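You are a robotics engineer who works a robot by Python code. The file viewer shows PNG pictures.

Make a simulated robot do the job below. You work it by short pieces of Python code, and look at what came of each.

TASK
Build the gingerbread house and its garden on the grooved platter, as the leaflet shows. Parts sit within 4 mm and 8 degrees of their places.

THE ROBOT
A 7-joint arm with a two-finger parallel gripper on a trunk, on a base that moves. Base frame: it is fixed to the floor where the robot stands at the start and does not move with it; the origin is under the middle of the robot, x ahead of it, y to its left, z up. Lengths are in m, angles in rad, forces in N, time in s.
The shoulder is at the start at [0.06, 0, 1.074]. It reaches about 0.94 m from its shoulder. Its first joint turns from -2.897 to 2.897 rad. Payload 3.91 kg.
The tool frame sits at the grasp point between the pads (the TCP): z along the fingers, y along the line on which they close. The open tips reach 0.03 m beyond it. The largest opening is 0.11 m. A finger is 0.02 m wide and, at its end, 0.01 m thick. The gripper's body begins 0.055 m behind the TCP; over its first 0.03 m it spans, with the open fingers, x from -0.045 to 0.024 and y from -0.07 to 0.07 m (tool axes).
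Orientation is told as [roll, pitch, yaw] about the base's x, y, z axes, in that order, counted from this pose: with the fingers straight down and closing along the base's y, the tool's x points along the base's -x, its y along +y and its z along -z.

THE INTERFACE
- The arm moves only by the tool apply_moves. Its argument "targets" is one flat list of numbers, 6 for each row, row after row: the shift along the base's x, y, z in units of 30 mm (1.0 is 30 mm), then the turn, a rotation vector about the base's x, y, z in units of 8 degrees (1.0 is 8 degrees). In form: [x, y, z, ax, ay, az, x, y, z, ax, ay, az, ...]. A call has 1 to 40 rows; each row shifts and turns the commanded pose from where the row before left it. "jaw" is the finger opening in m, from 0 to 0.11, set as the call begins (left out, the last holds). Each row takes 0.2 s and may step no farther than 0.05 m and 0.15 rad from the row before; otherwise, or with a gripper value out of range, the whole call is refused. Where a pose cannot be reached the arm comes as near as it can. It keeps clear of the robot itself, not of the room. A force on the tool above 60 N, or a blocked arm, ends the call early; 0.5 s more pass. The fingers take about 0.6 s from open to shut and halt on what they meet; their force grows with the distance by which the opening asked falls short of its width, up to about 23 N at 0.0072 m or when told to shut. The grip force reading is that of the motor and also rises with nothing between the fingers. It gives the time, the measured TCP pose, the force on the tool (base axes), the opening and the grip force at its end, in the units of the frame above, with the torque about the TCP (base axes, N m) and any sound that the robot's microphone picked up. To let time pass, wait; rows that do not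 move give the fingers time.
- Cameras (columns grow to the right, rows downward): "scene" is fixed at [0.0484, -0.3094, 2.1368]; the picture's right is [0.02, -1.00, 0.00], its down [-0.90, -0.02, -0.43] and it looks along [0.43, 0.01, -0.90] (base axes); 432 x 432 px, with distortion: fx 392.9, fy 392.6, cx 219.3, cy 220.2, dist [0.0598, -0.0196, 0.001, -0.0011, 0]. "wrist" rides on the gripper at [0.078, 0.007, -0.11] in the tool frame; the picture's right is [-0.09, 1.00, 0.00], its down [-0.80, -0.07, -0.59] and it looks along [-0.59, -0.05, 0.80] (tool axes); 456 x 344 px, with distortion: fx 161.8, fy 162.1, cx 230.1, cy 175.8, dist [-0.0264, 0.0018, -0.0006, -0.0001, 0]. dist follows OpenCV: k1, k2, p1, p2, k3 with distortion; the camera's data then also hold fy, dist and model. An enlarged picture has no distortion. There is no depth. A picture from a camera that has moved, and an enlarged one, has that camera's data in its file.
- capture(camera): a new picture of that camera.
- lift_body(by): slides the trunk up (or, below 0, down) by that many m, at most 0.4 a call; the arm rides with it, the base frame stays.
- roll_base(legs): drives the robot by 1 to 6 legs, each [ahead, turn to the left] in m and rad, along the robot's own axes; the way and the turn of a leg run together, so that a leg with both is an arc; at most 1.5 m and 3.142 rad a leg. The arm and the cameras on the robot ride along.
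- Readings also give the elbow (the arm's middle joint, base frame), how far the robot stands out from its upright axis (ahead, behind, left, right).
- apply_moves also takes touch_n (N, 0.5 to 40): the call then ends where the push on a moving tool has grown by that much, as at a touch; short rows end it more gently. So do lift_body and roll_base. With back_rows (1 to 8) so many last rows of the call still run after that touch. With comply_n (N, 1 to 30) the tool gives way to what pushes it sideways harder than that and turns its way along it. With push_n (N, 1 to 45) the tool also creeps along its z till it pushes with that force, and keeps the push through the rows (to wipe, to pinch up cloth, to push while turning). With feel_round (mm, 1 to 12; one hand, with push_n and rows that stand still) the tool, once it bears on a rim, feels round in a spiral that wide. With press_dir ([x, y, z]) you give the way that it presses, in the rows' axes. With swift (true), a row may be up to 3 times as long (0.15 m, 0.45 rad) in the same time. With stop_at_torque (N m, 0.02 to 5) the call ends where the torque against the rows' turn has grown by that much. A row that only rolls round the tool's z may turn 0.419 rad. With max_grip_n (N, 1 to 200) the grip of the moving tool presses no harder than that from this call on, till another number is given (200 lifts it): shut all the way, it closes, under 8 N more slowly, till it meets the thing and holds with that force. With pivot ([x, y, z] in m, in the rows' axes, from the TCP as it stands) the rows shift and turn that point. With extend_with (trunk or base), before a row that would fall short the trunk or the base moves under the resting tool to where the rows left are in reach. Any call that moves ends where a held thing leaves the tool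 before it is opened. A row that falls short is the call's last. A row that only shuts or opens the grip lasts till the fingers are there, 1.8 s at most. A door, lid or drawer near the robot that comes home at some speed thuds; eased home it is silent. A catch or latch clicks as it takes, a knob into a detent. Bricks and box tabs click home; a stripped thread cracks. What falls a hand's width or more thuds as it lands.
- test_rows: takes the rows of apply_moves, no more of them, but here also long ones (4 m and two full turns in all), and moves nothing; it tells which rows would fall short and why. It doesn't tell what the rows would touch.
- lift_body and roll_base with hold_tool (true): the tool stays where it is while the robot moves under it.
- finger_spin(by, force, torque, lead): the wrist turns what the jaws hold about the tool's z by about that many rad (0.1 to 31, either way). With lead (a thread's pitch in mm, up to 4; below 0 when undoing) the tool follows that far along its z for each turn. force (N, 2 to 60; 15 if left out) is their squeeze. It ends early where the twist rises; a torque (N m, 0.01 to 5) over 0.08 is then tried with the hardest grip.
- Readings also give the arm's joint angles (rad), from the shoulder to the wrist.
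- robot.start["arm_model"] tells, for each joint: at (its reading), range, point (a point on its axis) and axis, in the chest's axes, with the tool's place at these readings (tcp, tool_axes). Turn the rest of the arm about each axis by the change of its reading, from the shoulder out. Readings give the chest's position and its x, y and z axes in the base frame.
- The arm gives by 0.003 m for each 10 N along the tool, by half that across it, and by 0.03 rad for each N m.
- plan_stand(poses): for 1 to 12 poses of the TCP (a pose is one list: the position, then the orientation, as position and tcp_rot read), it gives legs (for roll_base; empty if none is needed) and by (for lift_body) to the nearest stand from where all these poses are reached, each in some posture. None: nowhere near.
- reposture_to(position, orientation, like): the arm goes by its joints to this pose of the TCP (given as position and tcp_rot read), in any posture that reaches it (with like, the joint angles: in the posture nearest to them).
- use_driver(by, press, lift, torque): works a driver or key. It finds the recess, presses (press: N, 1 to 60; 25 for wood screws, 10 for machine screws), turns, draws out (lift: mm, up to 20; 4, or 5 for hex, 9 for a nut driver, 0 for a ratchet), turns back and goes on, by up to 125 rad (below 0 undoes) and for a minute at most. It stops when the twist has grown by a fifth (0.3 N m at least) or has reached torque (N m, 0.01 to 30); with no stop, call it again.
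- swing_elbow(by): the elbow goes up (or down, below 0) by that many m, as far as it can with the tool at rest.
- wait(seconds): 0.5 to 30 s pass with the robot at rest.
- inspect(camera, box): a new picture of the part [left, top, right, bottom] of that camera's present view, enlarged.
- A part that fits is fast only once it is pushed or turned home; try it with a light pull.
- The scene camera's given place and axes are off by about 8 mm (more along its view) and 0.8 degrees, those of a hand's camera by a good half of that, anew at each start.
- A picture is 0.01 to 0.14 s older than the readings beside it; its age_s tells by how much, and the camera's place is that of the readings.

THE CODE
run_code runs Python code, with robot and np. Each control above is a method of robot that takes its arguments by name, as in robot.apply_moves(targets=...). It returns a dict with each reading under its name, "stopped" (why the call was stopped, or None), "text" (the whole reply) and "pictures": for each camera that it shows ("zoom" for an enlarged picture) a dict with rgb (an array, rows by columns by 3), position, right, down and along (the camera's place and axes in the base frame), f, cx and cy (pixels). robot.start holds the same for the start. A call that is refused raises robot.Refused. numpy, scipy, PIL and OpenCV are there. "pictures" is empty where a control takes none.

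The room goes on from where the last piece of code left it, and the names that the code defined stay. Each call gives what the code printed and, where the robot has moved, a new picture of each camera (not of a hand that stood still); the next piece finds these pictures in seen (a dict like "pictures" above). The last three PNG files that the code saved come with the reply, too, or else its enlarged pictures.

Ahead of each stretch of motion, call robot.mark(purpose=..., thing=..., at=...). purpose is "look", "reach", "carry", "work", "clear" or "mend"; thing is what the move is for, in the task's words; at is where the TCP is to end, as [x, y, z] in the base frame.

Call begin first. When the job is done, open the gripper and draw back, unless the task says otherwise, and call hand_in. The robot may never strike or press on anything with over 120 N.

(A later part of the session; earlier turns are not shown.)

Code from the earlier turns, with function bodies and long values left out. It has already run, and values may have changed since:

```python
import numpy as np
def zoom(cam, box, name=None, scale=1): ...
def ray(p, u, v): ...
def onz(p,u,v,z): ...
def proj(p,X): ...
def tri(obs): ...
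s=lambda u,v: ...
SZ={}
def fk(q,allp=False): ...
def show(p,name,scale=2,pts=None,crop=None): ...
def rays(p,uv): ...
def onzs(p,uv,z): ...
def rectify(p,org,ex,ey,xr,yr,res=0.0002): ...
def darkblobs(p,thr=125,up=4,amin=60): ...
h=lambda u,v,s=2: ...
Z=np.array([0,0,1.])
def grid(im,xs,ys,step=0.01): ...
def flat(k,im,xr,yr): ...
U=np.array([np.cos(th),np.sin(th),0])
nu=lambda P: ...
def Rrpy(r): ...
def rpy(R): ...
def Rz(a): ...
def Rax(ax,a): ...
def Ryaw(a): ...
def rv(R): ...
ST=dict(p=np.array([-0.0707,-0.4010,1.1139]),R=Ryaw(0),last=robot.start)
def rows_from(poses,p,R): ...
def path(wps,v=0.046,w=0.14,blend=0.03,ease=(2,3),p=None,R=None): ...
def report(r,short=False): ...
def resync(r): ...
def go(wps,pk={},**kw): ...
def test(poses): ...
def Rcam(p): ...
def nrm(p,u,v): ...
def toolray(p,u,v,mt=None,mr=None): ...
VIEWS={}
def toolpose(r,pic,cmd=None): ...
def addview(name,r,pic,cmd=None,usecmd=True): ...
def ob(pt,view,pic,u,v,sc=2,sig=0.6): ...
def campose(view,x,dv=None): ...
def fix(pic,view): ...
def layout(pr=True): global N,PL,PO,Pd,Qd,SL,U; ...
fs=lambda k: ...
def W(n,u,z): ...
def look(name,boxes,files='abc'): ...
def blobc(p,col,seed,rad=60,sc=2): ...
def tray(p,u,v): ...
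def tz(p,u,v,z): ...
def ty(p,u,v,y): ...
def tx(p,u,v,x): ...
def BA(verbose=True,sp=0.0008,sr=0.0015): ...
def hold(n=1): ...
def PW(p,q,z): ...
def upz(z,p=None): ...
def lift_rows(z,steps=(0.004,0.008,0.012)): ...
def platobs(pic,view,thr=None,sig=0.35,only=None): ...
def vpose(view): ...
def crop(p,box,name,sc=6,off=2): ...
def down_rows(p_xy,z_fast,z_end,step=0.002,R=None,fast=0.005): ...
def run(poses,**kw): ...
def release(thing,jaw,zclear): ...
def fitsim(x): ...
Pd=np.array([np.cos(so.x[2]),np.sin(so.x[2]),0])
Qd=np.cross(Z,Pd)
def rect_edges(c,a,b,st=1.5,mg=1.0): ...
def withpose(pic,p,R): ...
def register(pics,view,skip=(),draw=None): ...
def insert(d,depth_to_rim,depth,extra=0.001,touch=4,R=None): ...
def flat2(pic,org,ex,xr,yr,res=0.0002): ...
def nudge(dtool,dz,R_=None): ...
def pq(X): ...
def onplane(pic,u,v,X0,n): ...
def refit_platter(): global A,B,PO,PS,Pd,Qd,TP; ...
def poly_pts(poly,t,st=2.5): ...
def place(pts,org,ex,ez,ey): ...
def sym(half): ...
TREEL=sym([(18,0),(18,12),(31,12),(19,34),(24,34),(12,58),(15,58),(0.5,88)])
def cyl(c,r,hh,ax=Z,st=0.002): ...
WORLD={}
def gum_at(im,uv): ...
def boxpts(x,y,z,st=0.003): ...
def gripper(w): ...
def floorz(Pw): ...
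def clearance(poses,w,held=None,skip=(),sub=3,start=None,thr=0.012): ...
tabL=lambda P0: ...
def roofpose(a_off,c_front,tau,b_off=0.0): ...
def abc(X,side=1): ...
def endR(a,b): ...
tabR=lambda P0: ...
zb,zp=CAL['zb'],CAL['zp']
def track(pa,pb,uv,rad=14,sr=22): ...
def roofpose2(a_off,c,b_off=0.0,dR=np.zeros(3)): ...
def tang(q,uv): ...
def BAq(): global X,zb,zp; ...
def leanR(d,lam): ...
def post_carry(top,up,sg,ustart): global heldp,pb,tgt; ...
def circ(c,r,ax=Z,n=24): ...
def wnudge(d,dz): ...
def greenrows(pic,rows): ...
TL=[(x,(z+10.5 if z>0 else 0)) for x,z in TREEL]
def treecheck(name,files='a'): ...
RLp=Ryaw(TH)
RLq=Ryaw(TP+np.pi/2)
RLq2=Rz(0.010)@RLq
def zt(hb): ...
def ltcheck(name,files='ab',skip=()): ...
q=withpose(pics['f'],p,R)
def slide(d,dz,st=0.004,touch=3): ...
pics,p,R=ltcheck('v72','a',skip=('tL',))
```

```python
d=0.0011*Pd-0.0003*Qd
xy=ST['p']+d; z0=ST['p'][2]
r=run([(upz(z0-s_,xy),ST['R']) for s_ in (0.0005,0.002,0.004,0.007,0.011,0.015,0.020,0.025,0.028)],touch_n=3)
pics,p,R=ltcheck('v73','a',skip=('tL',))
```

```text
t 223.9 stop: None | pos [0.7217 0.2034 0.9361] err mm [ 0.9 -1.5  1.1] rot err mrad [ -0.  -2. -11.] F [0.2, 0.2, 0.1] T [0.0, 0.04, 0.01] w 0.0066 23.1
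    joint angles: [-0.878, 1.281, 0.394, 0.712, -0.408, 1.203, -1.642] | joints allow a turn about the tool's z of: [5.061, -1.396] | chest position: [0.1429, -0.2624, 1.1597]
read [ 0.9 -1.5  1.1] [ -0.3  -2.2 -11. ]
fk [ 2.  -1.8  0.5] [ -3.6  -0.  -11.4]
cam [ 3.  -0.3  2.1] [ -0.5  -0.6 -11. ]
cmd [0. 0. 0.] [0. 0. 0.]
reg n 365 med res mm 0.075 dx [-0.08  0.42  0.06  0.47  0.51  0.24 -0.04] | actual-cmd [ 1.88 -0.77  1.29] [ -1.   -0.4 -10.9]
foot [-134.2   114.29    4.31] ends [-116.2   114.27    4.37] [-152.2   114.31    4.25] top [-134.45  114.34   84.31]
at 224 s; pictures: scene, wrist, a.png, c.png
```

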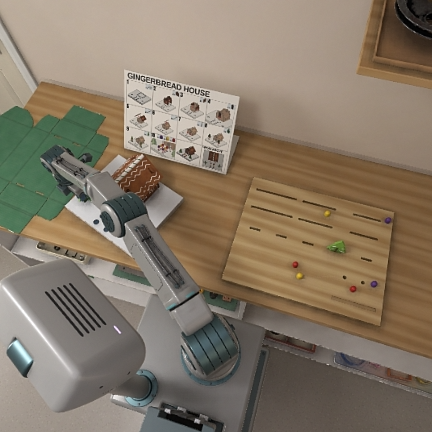

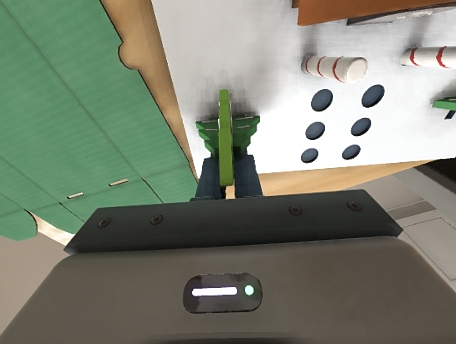

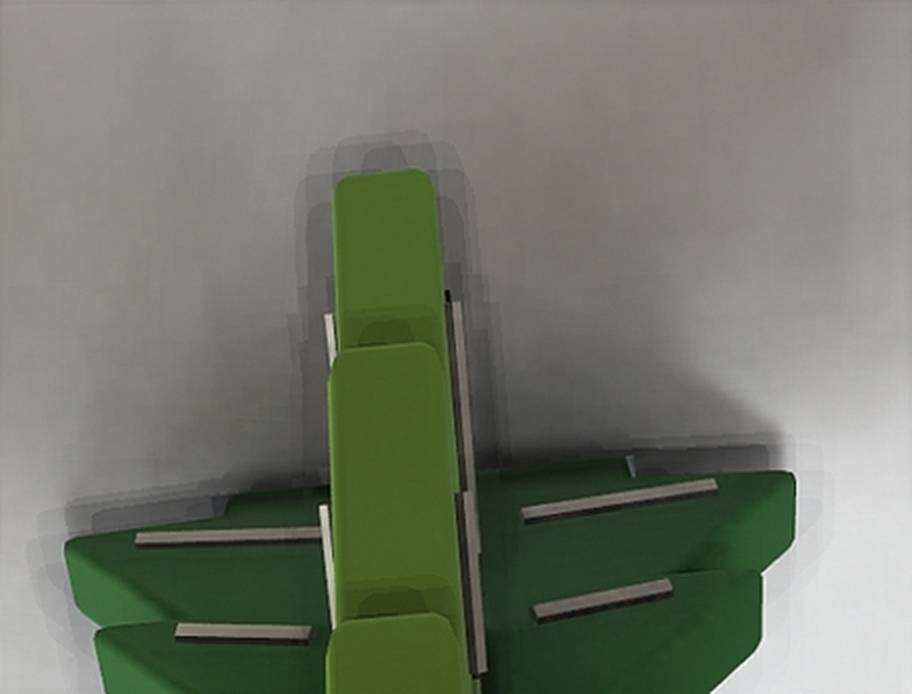

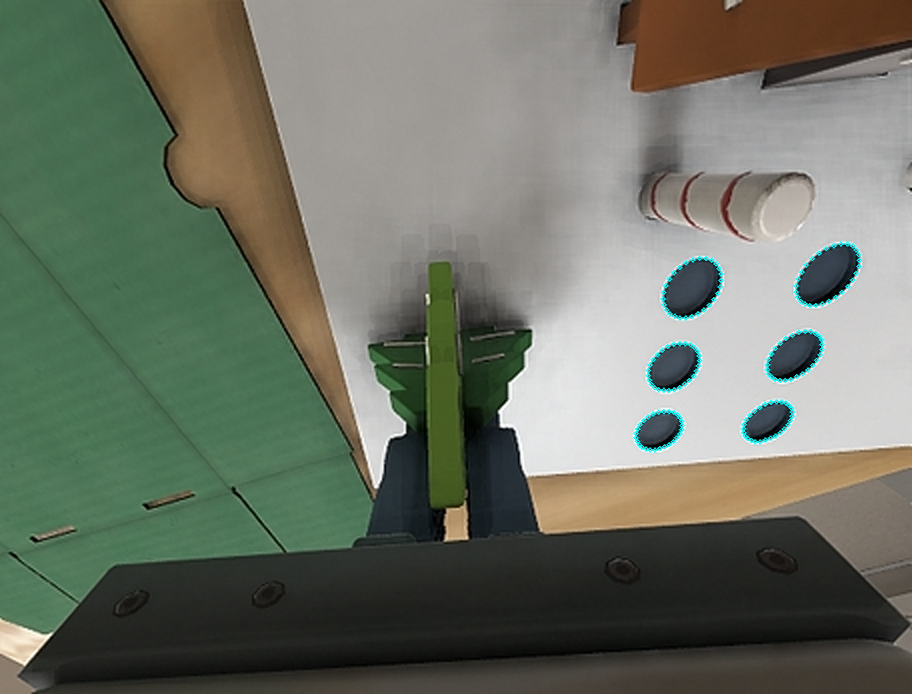

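```python
q=withpose(pics['f'],p,R)
for nm,(u,v),z in [('groove rear R corner (-116.3,111)',(450,290),0),('R end rear (-131,96.3)',(634,456),0),('L end rear (-131,133.7)',(214,497),0)]:
    print(nm,pq(onz(q,*h(u,v),zp+z)))
```

```text
groove rear R corner (-116.3,111) [-116.6   110.96    0.  ]
R end rear (-131,96.3) [-131.36   96.3     0.  ]
L end rear (-131,133.7) [-131.37  133.19    0.  ]
at 224 s; pictures: none, as the robot has not moved
```

```python
r=insert(-0.0008*Pd+0.0004*Qd,0.004,0.016,extra=0.003,touch=4)
pics,p,R=ltcheck('v74','a',skip=('tL',))
```

```text
t 226.7 stop: stopped in row 10: the force on the tool changed by as much as was asked; the commanded pose now lies on the row's line, as far along as the tool got | pos [0.7224 0.2048 0.9153] err mm [ 2.  -0.9  1.1] rot err mrad [ -1.  -3. -11.] F [-0.2, -0.9, 1.4] T [-0.09, -0.07, -0.01] w 0.0066 23.0
read [ 2.  -0.9  1.1] [ -0.9  -3.  -11. ]
fk [ 1.8 -0.8  1.3] [ -3.8  -1.6 -10. ]
cam [4.9 0.3 2.3] [-3.2 -0.3 -9.9]
cmd [0. 0. 0.] [0. 0. 0.]
reg n 291 med res mm 0.082 dx [-0.74 -0.13 -0.19  0.24  0.21 -0.1  -0.03] | actual-cmd [ 2.14 -0.61  1.42] [ -2.4  -1.4 -10.4]
foot [-134.79  114.94  -16.34] ends [-116.79  114.93  -16.25] [-152.79  114.95  -16.42] top [-135.16  115.03   63.66]
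at 227 s; pictures: scene, wrist, a.png, c.png
```

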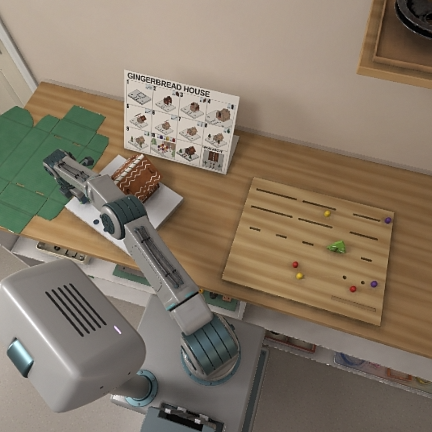

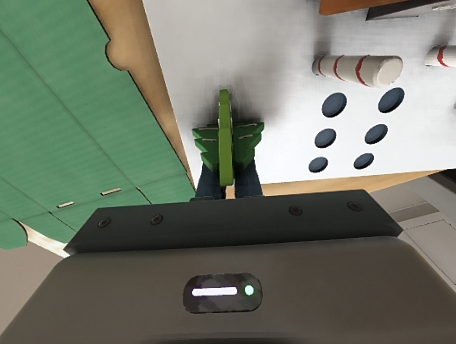

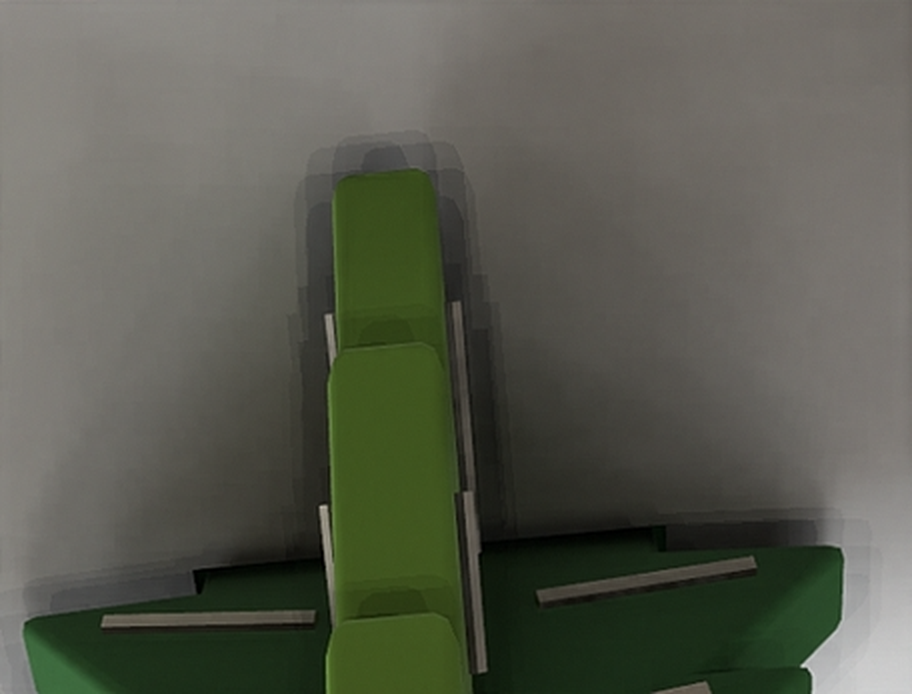

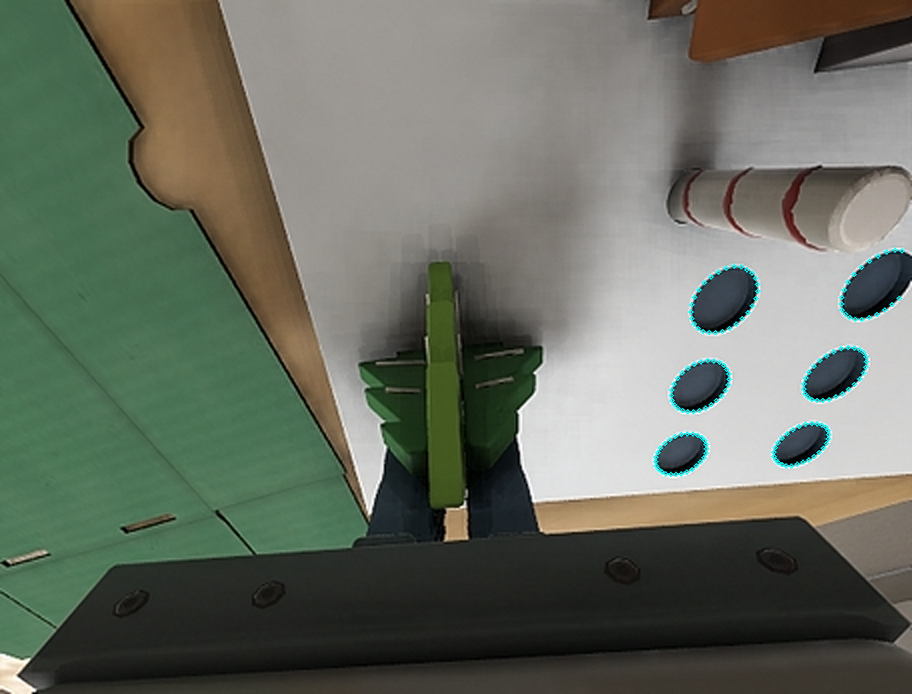

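```python
WORLD['LL']=place(poly_pts(TL,6.8),PW(-.135,.115,zp-0.016),Pd,Z,Qd)
gL2=W(0.7242,-0.5175+0.019,zb+0.014+0.0303)
pa,Ra=ST['p'].copy(),ST['R'].copy()
pu=pa-Pd*0.03+Z*0.06
hov=gL2+Z*0.06+U*0.008
wps=[(pu,Ra),(PW(-.20,0.06,1.0),Ra),(PW(-.20,-0.08,1.0),Rz(-0.2)@Ra),(W(0.69,-0.24,1.0),Rz(0.25)@RLp),(hov+U*0.05+Z*0.015,RLp),(hov,RLp)]
P_=path(wps,v=0.046,blend=0.015)
b=clearance(P_,0.026)
t=test(P_); print(t['text'][:300])
assert min(v[0] for k,v in b.items())>0.0038 and 'every row is in reach' in t['text']
release('light tree',0.026,pu[2])
robot.mark(purpose='reach',thing='light tree',at=list(gL2))
r=run(P_)
pics=look('v75',{'f':[185,55,275,123],'g':[185,105,275,173]},'')
pic75=pics
V=VIEWS['v75']
pts=np.array([W(0.7246+y/1000,-0.5175+x/1000,zb+z/1000) for x,z in TREEL for y in (-3.4,3.4)])
show(pics['f'],'a.png',2,proj(withpose(pics['f'],V['p'],V['R']),pts))
show(pics['g'],'b.png',2,proj(withpose(pics['g'],V['p'],V['R']),pts))
print('tree top in tool',V['R'].T@(W(0.7246,-0.5175,zb+0.088)-V['p']))
SZ['LL']=zoom('scene',[66,166,114,214],'c.png',2)
```

```text
rows 25 | clearance mm (row): fing-DL 7.7 (0), fing-LL 9.2 (0), fing-L2 12.2 (24), fing-floor 13.7 (0), body-LL 16.2 (0)
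every row is in reach
every row is in reach
t 227.2 stop: None | pos [0.7212 0.2067 0.9143] err mm [0.8 1.  0.1] rot err mrad [ -2.  -2. -11.] F [0.0, 0.0, 0.3] T [0.01, -0.02, 0.01] w 0.0257 0.1
    mean force: [-0.22, -0.22, 0.42] | joint angles: [-0.885, 1.312, 0.389, 0.702, -0.412, 1.178, -1.639] | joints allow a turn about the tool's z of: [4.887, -1.396] | chest position: [0.143, -0.2624, 1.1597]
t 232.7 stop: None | pos [ 0.5707 -0.6635  0.9711] err mm [-1.2 -1.7  1.7] rot err mrad [ 1.  2. -6.] F [-0.1, -0.9, -0.2] T [-0.04, 0.0, -0.01] w 0.0257 0.1
    joint angles: [0.62, 0.73, 0.108, 1.714, -0.11, 0.709, -2.019] | joints allow a turn about the tool's z of: [5.934, -1.745] | chest position: [0.1428, -0.2627, 1.1602]
read [-1.2 -1.7  1.7] [ 1.5  1.7 -6.4]
fk [-0.  -0.6  1.4] [ 4.2  3.6 -5.4]
cam [ 1.5 -1.3  2.1] [ 5.   2.  -4.6]
cmd [0. 0. 0.] [0. 0. 0.]
tree top in tool [ 0.0259 -0.0002  0.0179]
at 233 s; pictures: scene, wrist, a.png, b.png, c.png
```

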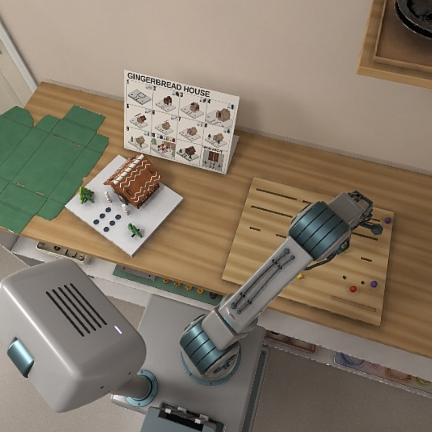

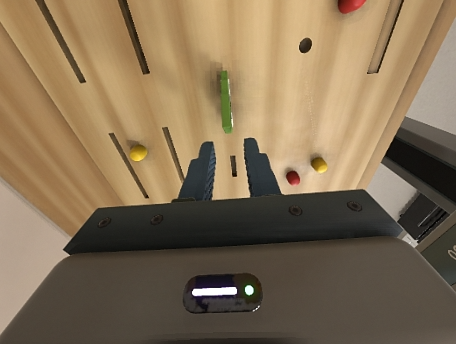

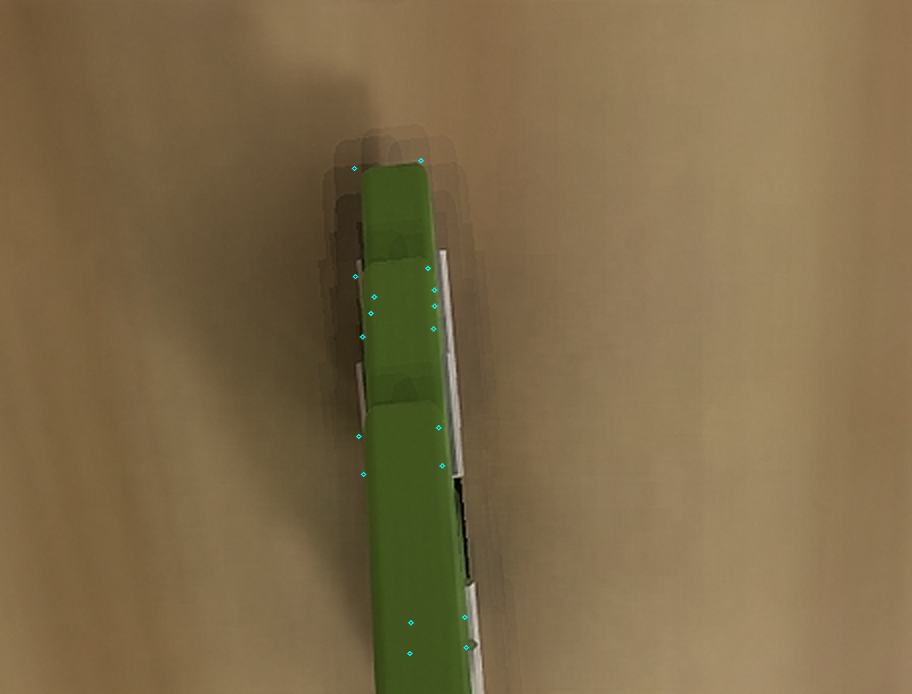

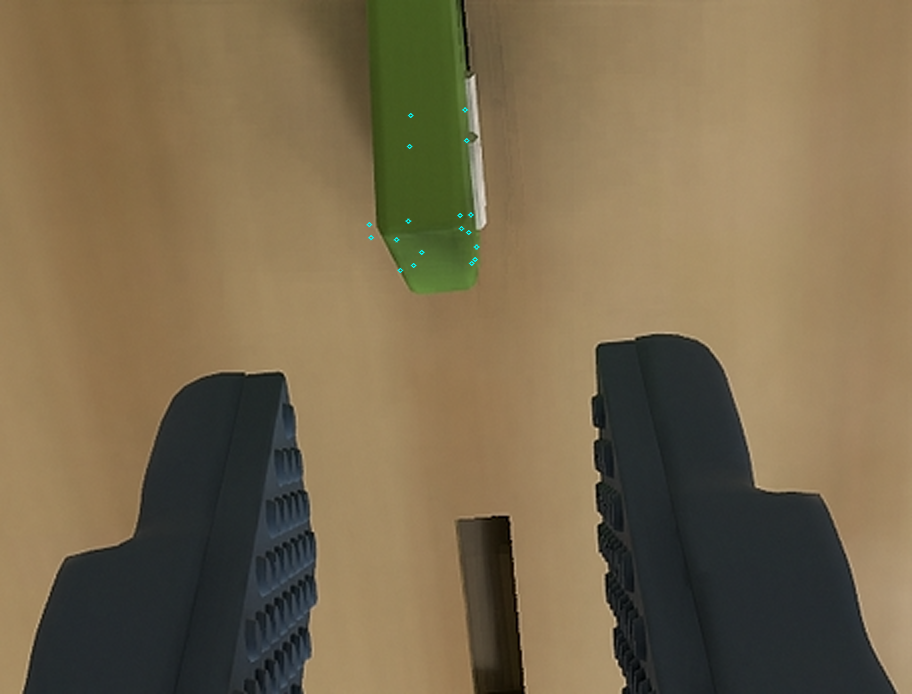

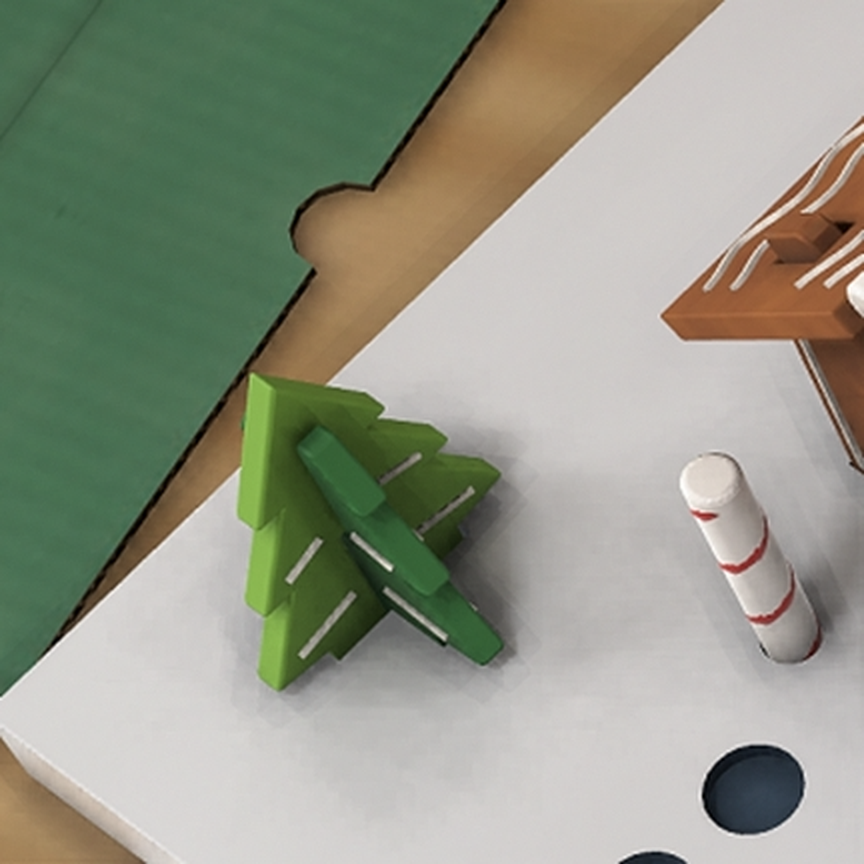

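```python
GV={}
GV['y2a']=(zoom('wrist',[118,138,158,168]),'v75'); GV['r1a']=(zoom('wrist',[276,148,336,193]),'v75')
r=run(path([(gL2,RLp)],v=0.03,ease=(1,2)))
r=run(hold(1),jaw=0.0)
pics=look('v76',{'f':[190,70,270,130],'a':[205,160,253,196],'w':[110,0,350,180]},'ab')
pic76=pics
show(GV['r1a'][0],'c.png',2)
```

```text
t 233.9 stop: None | pos [ 0.5695 -0.6703  0.9107] err mm [-0.3 -0.7  1.3] rot err mrad [ 2.  4. -6.] F [-0.3, -1.0, -0.6] T [-0.02, 0.04, 0.02] w 0.0257 0.1
    joint angles: [0.625, 0.848, 0.099, 1.695, -0.131, 0.607, -2.016] | joints allow a turn about the tool's z of: [5.934, -1.745] | chest position: [0.1412, -0.2628, 1.1609]
t 234.5 stop: None | pos [ 0.5696 -0.6703  0.9108] err mm [-0.2 -0.7  1.4] rot err mrad [ 1.  2. -6.] F [0.6, -0.4, -0.3] T [-0.03, -0.02, -0.02] w 0.0065 22.6
    mean force: [0.2, -0.12, 0.02] | joint angles: [0.625, 0.848, 0.099, 1.695, -0.131, 0.606, -2.016] | joints allow a turn about the tool's z of: [5.934, -1.745] | chest position: [0.1411, -0.2627, 1.1609]
read [-0.2 -0.7  1.4] [ 1.5  1.7 -6.4]
fk [-1.5 -0.4  3.1] [ 0.5  1.  -4.5]
cam [ 1.8 -1.   2.1] [ 3.1  1.6 -3.7]
cmd [0. 0. 0.] [0. 0. 0.]
at 235 s; pictures: scene, wrist, a.png, b.png, c.png
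```

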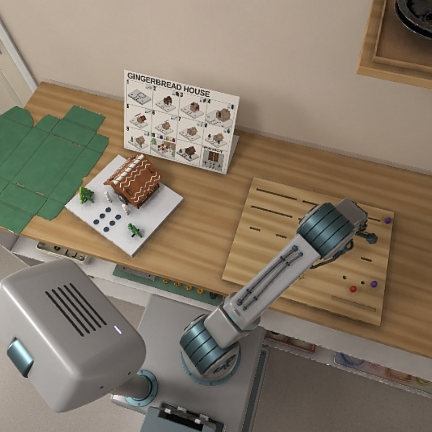

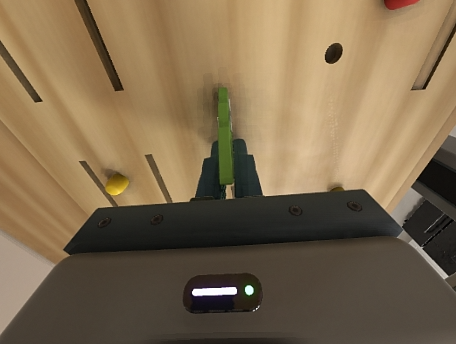

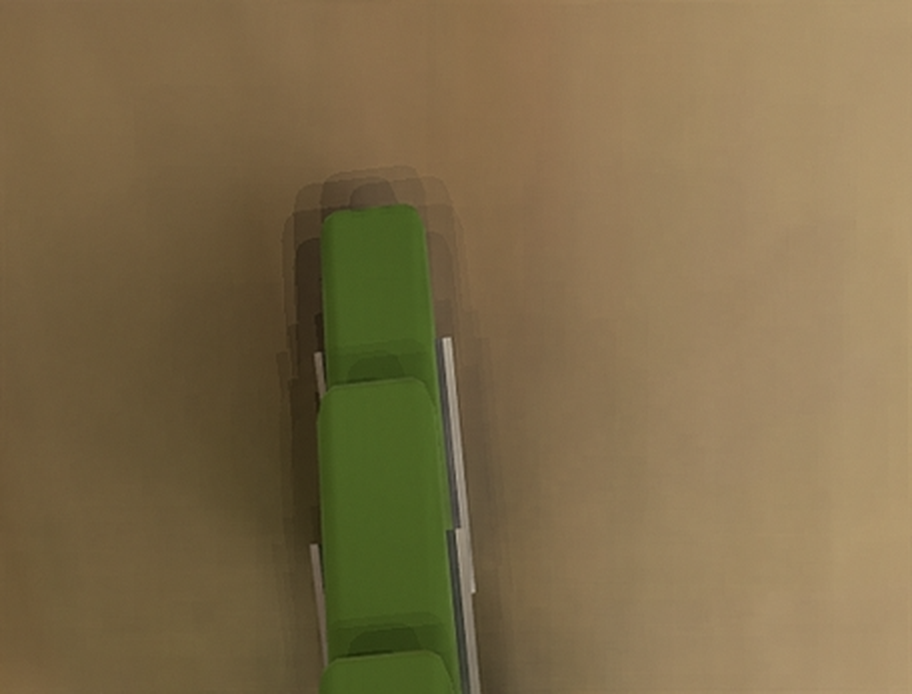

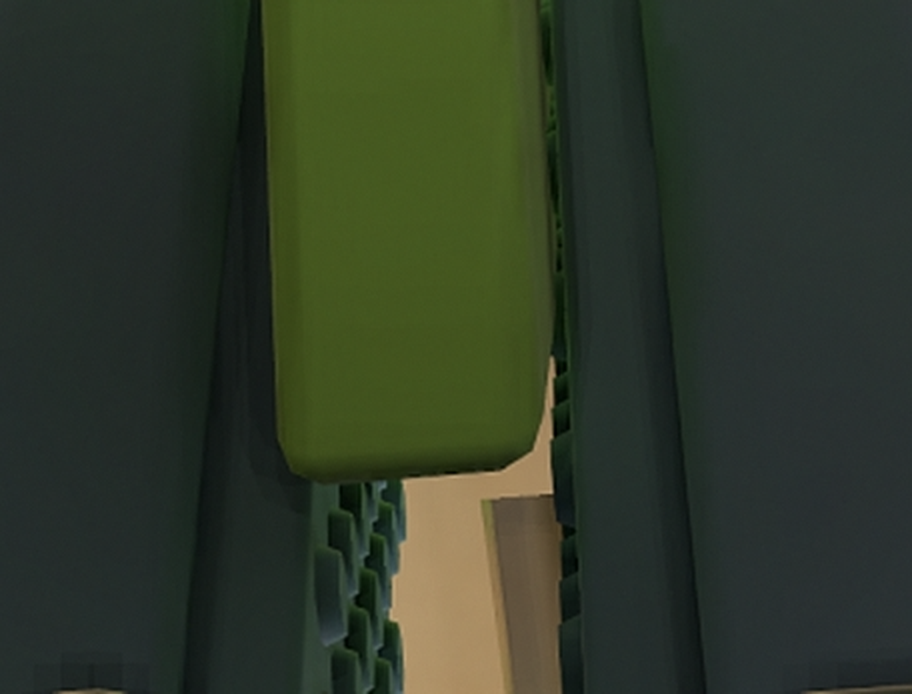

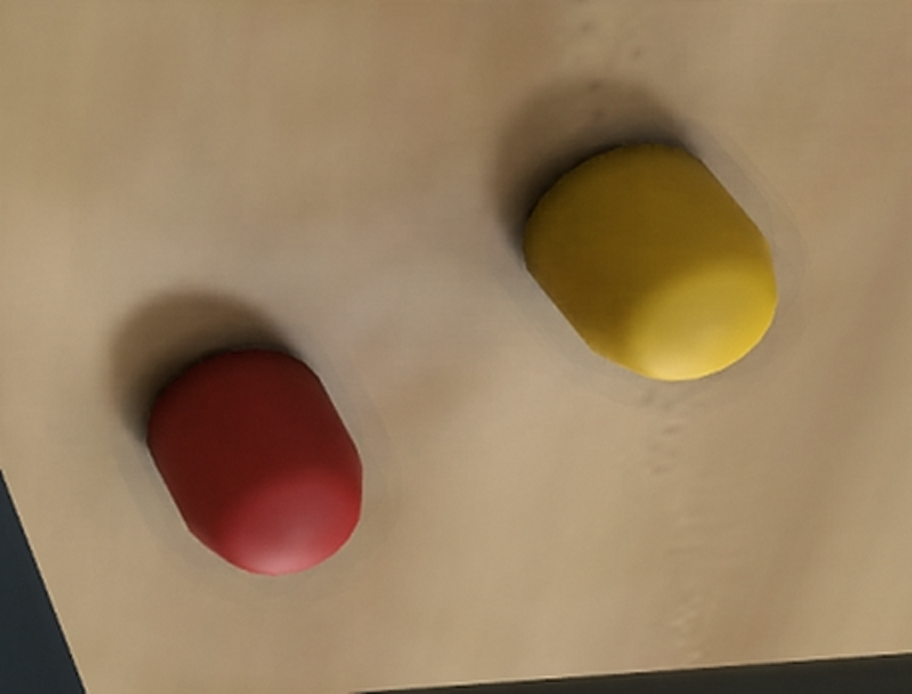

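```python
V=VIEWS['v76']
X=onz(withpose(pic76['a'],V['p'],V['R']),*h(405,476),zb+.088); print('apex',nu(X),V['R'].T@(X-V['p']))
tipX=onz(withpose(pic76['f'],V['p'],V['R']),*h(375,207),zb+.012); tipz=(V['R'].T@(tipX-V['p']))[2]
org=tipX+U*0.0308-Z*0.0225; ft=V['R'].T@(org-V['p']); print(ft); ft[1]=0.0003
ex_t=V['R'].T@(-U); ez_t=V['R'].T@Z; ex_t[1]=0; ez_t[1]=0
print(ft,ex_t,ez_t)
held=place(poly_pts(TL,6.8),ft,ex_t,ez_t,np.array([0,1.,0]))
WORLD.pop('L2',None)
tgt=PW(-.1352,-.1152,zp+0.074)-RLq@ft-np.array([0.0008,-0.0005,0.001])
pa=ST['p'].copy(); first=lift_rows(0,(0.004,0.008))
wps=[(upz(pa[2]+0.045,pa),RLp),(W(0.69,-0.26,zt(0.07)),Rz(0.4)@RLp),(tgt+Z*0.022-Qd*0.03,RLq2),(tgt+Z*0.012,RLq2),(tgt,RLq2)]
P_=first+path(wps,v=0.046,blend=0.015,ease=(1,3),p=first[-1][0],R=first[-1][1])
b=clearance(P_[2:],0.0066,held=held,start=P_[1])
t=test(P_); print(t['text'][:400])
assert min(v[0] for k,v in b.items())>0.002 and 'every row is in reach' in t['text']
```

```text
apex [ 0.7244 -0.5182  0.9531] [ 0.019  -0.     -0.0415]
[ 0.0194 -0.      0.057 ]
[0.0194 0.0003 0.057 ] [ 1.      0.     -0.0013] [-0.0013  0.     -1.    ]
rows 19 | clearance mm (row): held-DR 2.6 (18), held-floor 6.5 (0)
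every row is in reach
every row is in reach
at 235 s; pictures: scene, wrist
```

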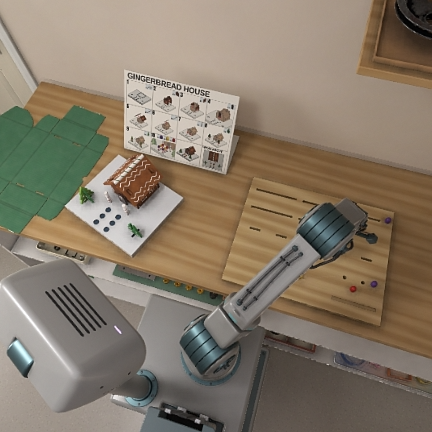

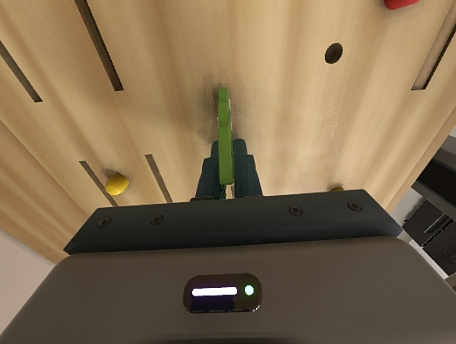

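```python
robot.mark(purpose='carry',thing='light tree',at=list(tgt-Z*0.09))
r=run(P_)
pics,p,R=ltcheck('v77','a',skip=('tR',))
```

```text
t 239.2 stop: None | pos [0.5904 0.0171 1.0067] err mm [ 1.6 -0.5  1.8] rot err mrad [ -1.  -2. -12.] F [0.4, 0.3, -0.4] T [-0.03, -0.01, -0.01] w 0.0065 22.9
    joint angles: [-0.559, 0.62, 0.457, 1.881, -0.396, 0.731, -1.552] | joints allow a turn about the tool's z of: [5.76, -1.92] | chest position: [0.1411, -0.2624, 1.1607]
read [ 1.6 -0.5  1.8] [ -1.1  -1.6 -12. ]
fk [-0.3  0.2  2.8] [ -1.5  -0.3 -11.1]
cam [3.2 0.3 2.5] [-0.9  1.2 -9.6]
cmd [0. 0. 0.] [0. 0. 0.]
reg n 453 med res mm 0.072 dx [ 0.76 -0.54  0.36  0.28 -0.27 -0.36 -0.06] | actual-cmd [ 2.24 -0.54  2.72] [ -0.9  -0.5 -11.3]
foot [-133.95 -114.46   75.74] ends [-115.95 -114.48   75.78] [-151.95 -114.44   75.7 ] top [-134.12 -114.42  155.74]
at 239 s; pictures: scene, wrist, a.png, c.png
```

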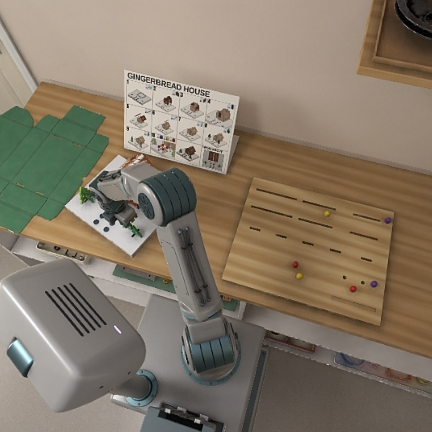

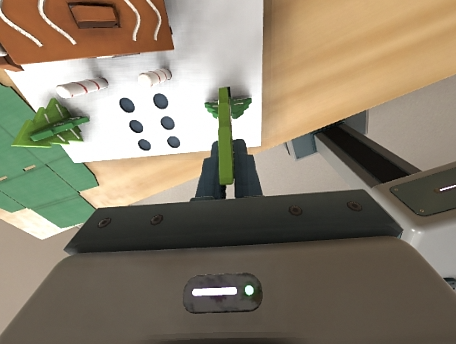

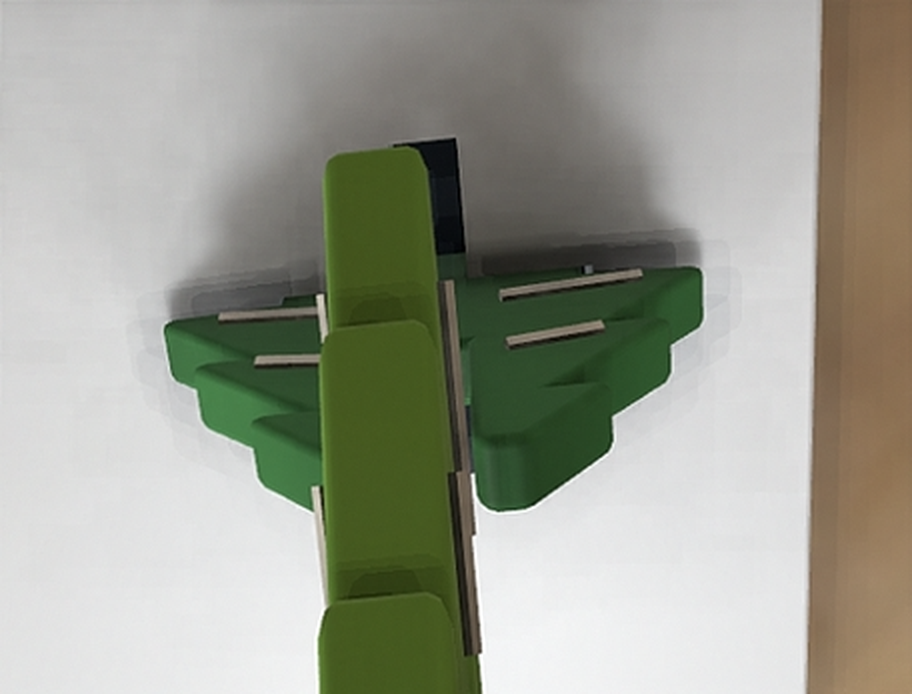

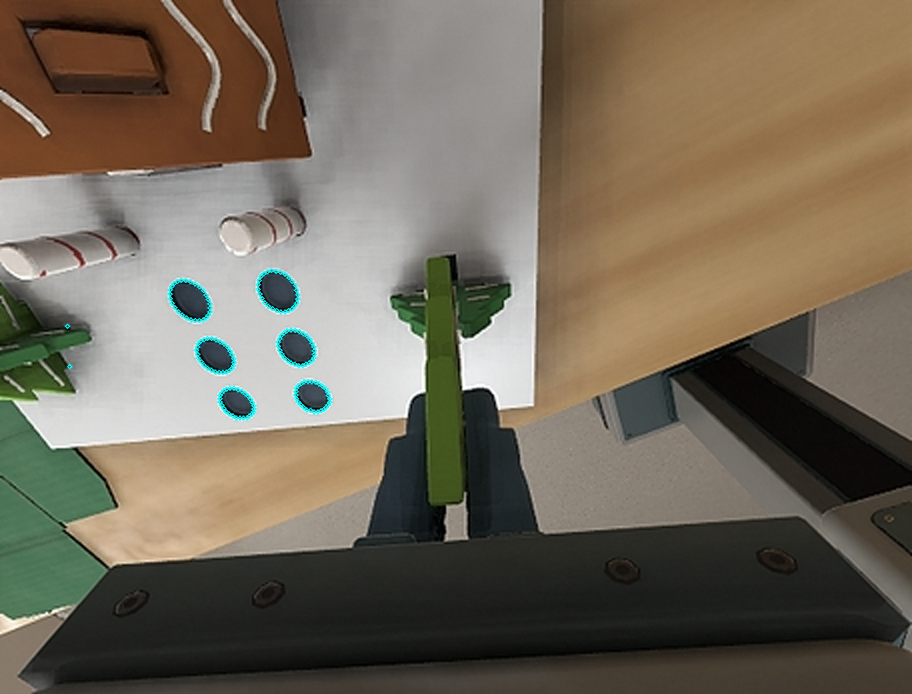

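```python
ft[1]=0.0
q=withpose(pics['f'],p,R)
for nm,(u,v),z in [('grooveL',(393,145),0),('grooveR',(456,139),0),('tipL rear',(165,324),.0065),('tipL front',(170,378),.0065),('tipR rear',(701,268),.0065),('tipR front',(703,320),.0065),('slot floor rear R',(470,347),.031),('slot floor front R',(470,405),.031),('prong rear',(500,440),.069),('prong front',(505,511),.069),('prong inner',(476,475),.066),('R end rear',(593,265),0)]:
    print(nm,pq(onz(q,*h(u,v),zp+z)))
print(pq(p+R@ft))
```

```text
grooveL [-116.56 -111.81    0.  ]
grooveR [-116.63 -118.99    0.  ]
tipL rear [-131.48  -83.55    6.5 ]
tipL front [-137.42  -83.02    6.5 ]
tipR rear [-131.37 -145.77    6.5 ]
tipR front [-136.96 -145.93    6.5 ]
slot floor rear R [-131.64 -118.8    31.  ]
slot floor front R [-137.43 -118.29   31.  ]
prong rear [-130.67 -120.97   69.  ]
prong front [-136.86 -120.94   69.  ]
prong inner [-134.36 -118.59   66.  ]
R end rear [-131.19 -133.83    0.  ]
[-133.94 -114.16   75.74]
at 239 s; pictures: none, as the robot has not moved
```

```python
r=slide(-0.0004*Pd-0.0004*Qd,0.043,0.005,3)
pics,p,R=ltcheck('v78','a',skip=('tR',))
```

```text
t 241.4 stop: None | pos [0.5896 0.0176 0.9634] err mm [1.3 0.1 1.5] rot err mrad [ -1.  -2. -14.] F [-0.9, 0.0, -1.2] T [0.0, 0.02, 0.0] w 0.0065 22.9
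    joint angles: [-0.592, 0.698, 0.414, 1.894, -0.449, 0.641, -1.508] | joints allow a turn about the tool's z of: [5.76, -2.094] | chest position: [0.1412, -0.2623, 1.1607]
read [1.3 0.1 1.5] [ -1.1  -1.6 -14. ]
fk [-0.3  0.2  2.5] [ -0.8  -1.1 -11.6]
cam [3.3 0.1 0.6] [  0.5  -0.2 -11.6]
cmd [0. 0. 0.] [0. 0. 0.]
reg n 366 med res mm 0.066 dx [-0.04 -0.64  0.48 -0.16  0.18  0.31 -0.05] | actual-cmd [ 1.4  -0.49  1.99] [ -0.6  -0.8 -12.1]
foot [-135.06 -115.     32.01] ends [-117.06 -115.03   32.05] [-153.05 -114.96   31.97] top [-135.24 -114.99  112.01]
at 241 s; pictures: scene, wrist, a.png, c.png
```

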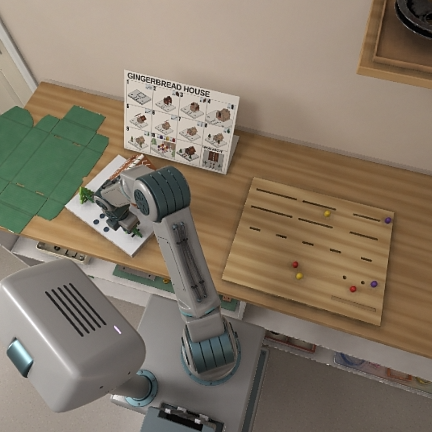

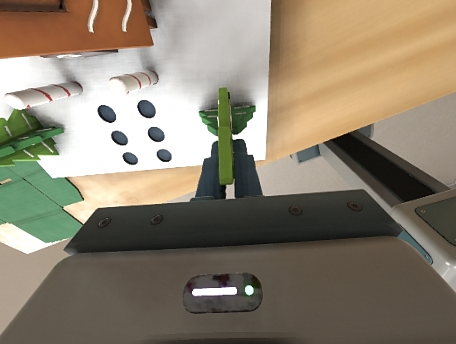

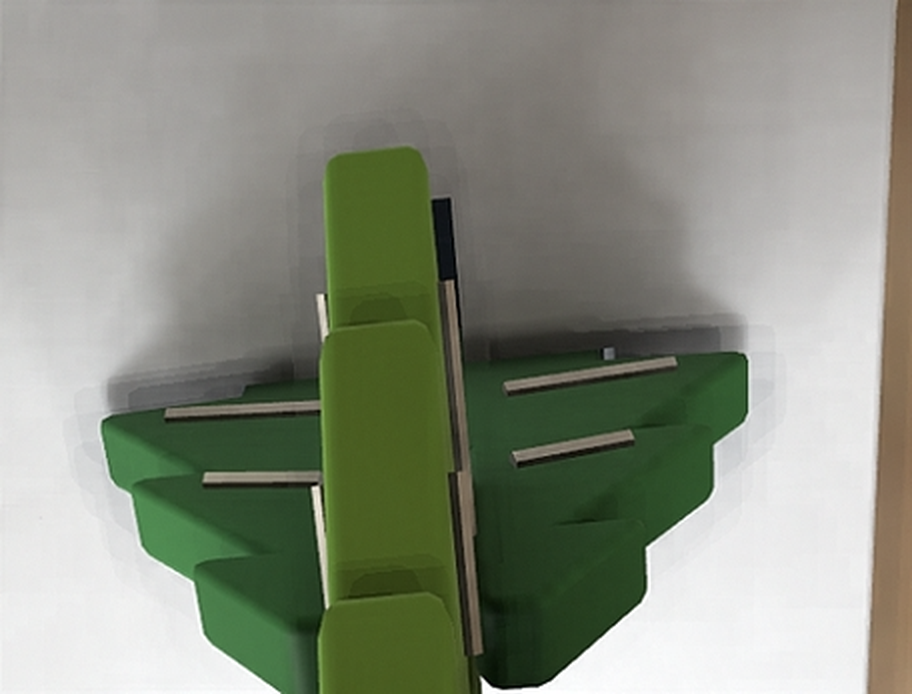

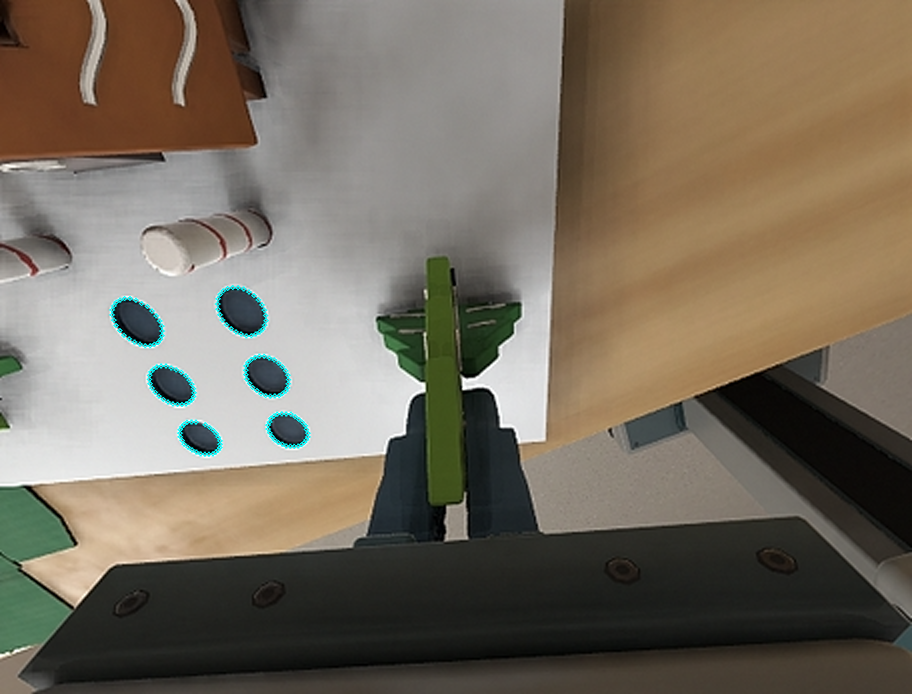

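```python
xy=ST['p']+0.0001*Pd; z0=ST['p'][2]
ss=[0.002,0.004,0.008,0.013,0.018,0.023,0.028,0.031,0.034,0.038,0.042,0.045,0.047,0.049,0.051]
r=run([(upz(z0-s_,xy),ST['R']) for s_ in ss],touch_n=4)
pics,p,R=ltcheck('v79','a',skip=('tR',))
```

```text
t 242.7 stop: stopped in row 4: the force on the tool changed by as much as was asked; the commanded pose now lies on the row's line, as far along as the tool got | pos [0.5889 0.0187 0.9608] err mm [0.5 1.3 1.5] rot err mrad [ -1.  -2. -14.] F [-0.8, 0.2, 2.0] T [-0.01, -0.01, 0.02] w 0.0065 23.1
read [0.5 1.3 1.5] [ -1.1  -1.6 -14. ]
fk [-0.9 -0.2  1.1] [ -2.7  -1.4 -11.9]
cam [3.  1.8 1.1] [ -0.2  -1.3 -10.4]
cmd [0. 0. 0.] [0. 0. 0.]
reg n 363 med res mm 0.068 dx [ 0.02 -0.51  0.01  0.1  -0.28  0.62 -0.04] | actual-cmd [0.9  0.44 1.21] [ -1.3  -1.7 -11.5]
foot [-135.83 -114.5    28.65] ends [-117.83 -114.53   28.71] [-153.83 -114.48   28.59] top [-136.11 -114.5   108.65]
at 243 s; pictures: scene, wrist, a.png, c.png
```

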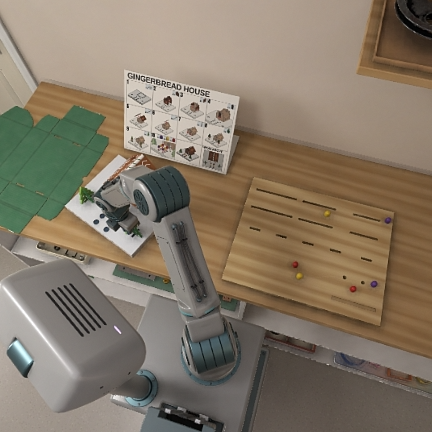

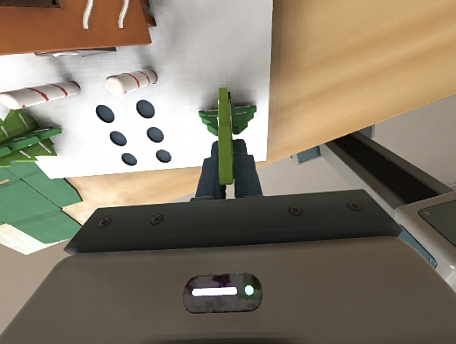

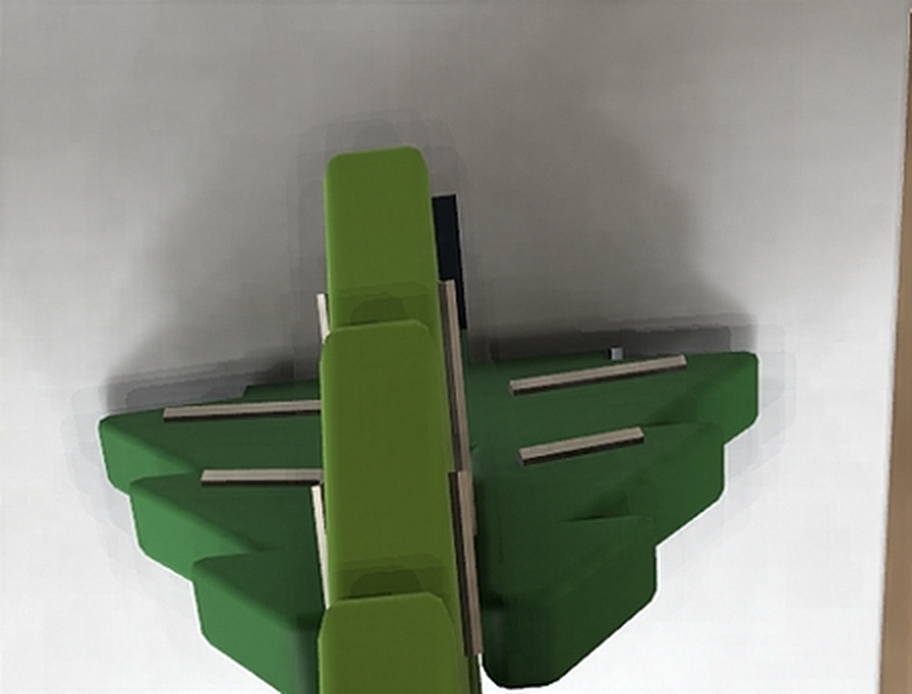

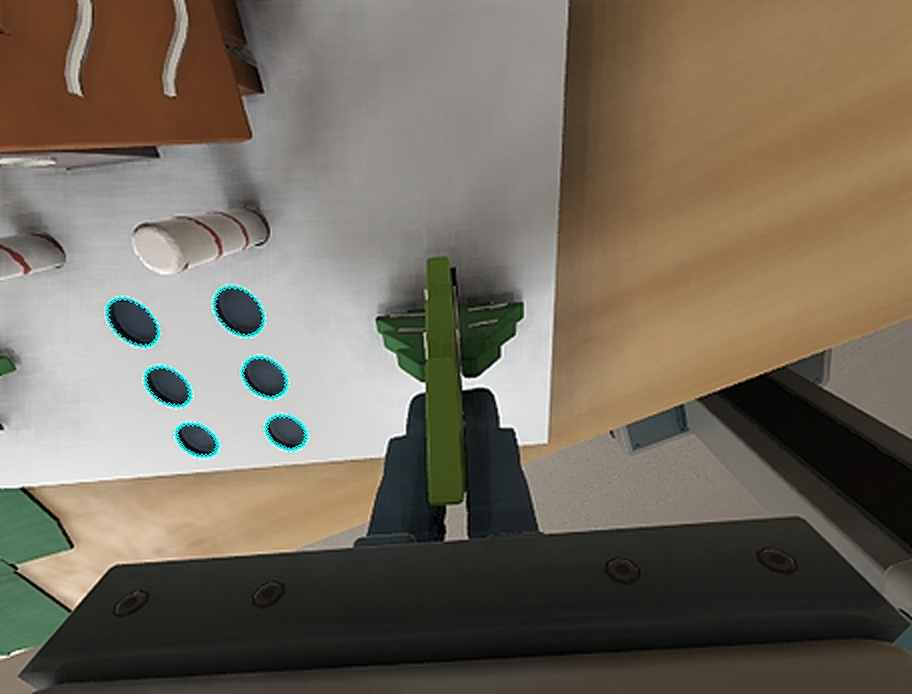

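```python
d=0.0012*Pd-0.0001*Qd
robot.mark(purpose='mend',thing='light tree',at=list(ST['p']+d+Z*0.001))
r=run([(ST['p']+Z*0.0015+d*0.5,ST['R']),(ST['p']+Z*0.001+d,ST['R'])])
pics,p,R=ltcheck('v80','a',skip=('tR',))
```

```text
t 243.4 stop: None | pos [0.591  0.0158 0.9617] err mm [ 1.7 -0.9  1.4] rot err mrad [ -1.  -2. -12.] F [-0.1, 0.0, -0.8] T [-0.02, -0.01, 0.0] w 0.0065 23.1
    joint angles: [-0.592, 0.703, 0.412, 1.895, -0.452, 0.635, -1.508] | joints allow a turn about the tool's z of: [5.76, -1.92] | chest position: [0.1413, -0.2624, 1.1607]
read [ 1.7 -0.9  1.4] [ -1.1  -1.6 -12. ]
fk [-1.1  0.4  1.3] [  0.1  -0.6 -10.5]
cam [ 2.9 -0.3 -0.1] [ -0.7   0.6 -11.6]
cmd [0. 0. 0.] [0. 0. 0.]
reg n 360 med res mm 0.069 dx [-0.03 -0.19  0.11 -0.13 -0.09  0.14 -0.05] | actual-cmd [ 1.14 -0.43  0.96] [ -0.7  -0.6 -11.2]
foot [-134.01 -115.18   29.38] ends [-116.01 -115.21   29.42] [-152.01 -115.16   29.34] top [-134.18 -115.17  109.38]
at 243 s; pictures: scene, wrist, a.png, c.png
```

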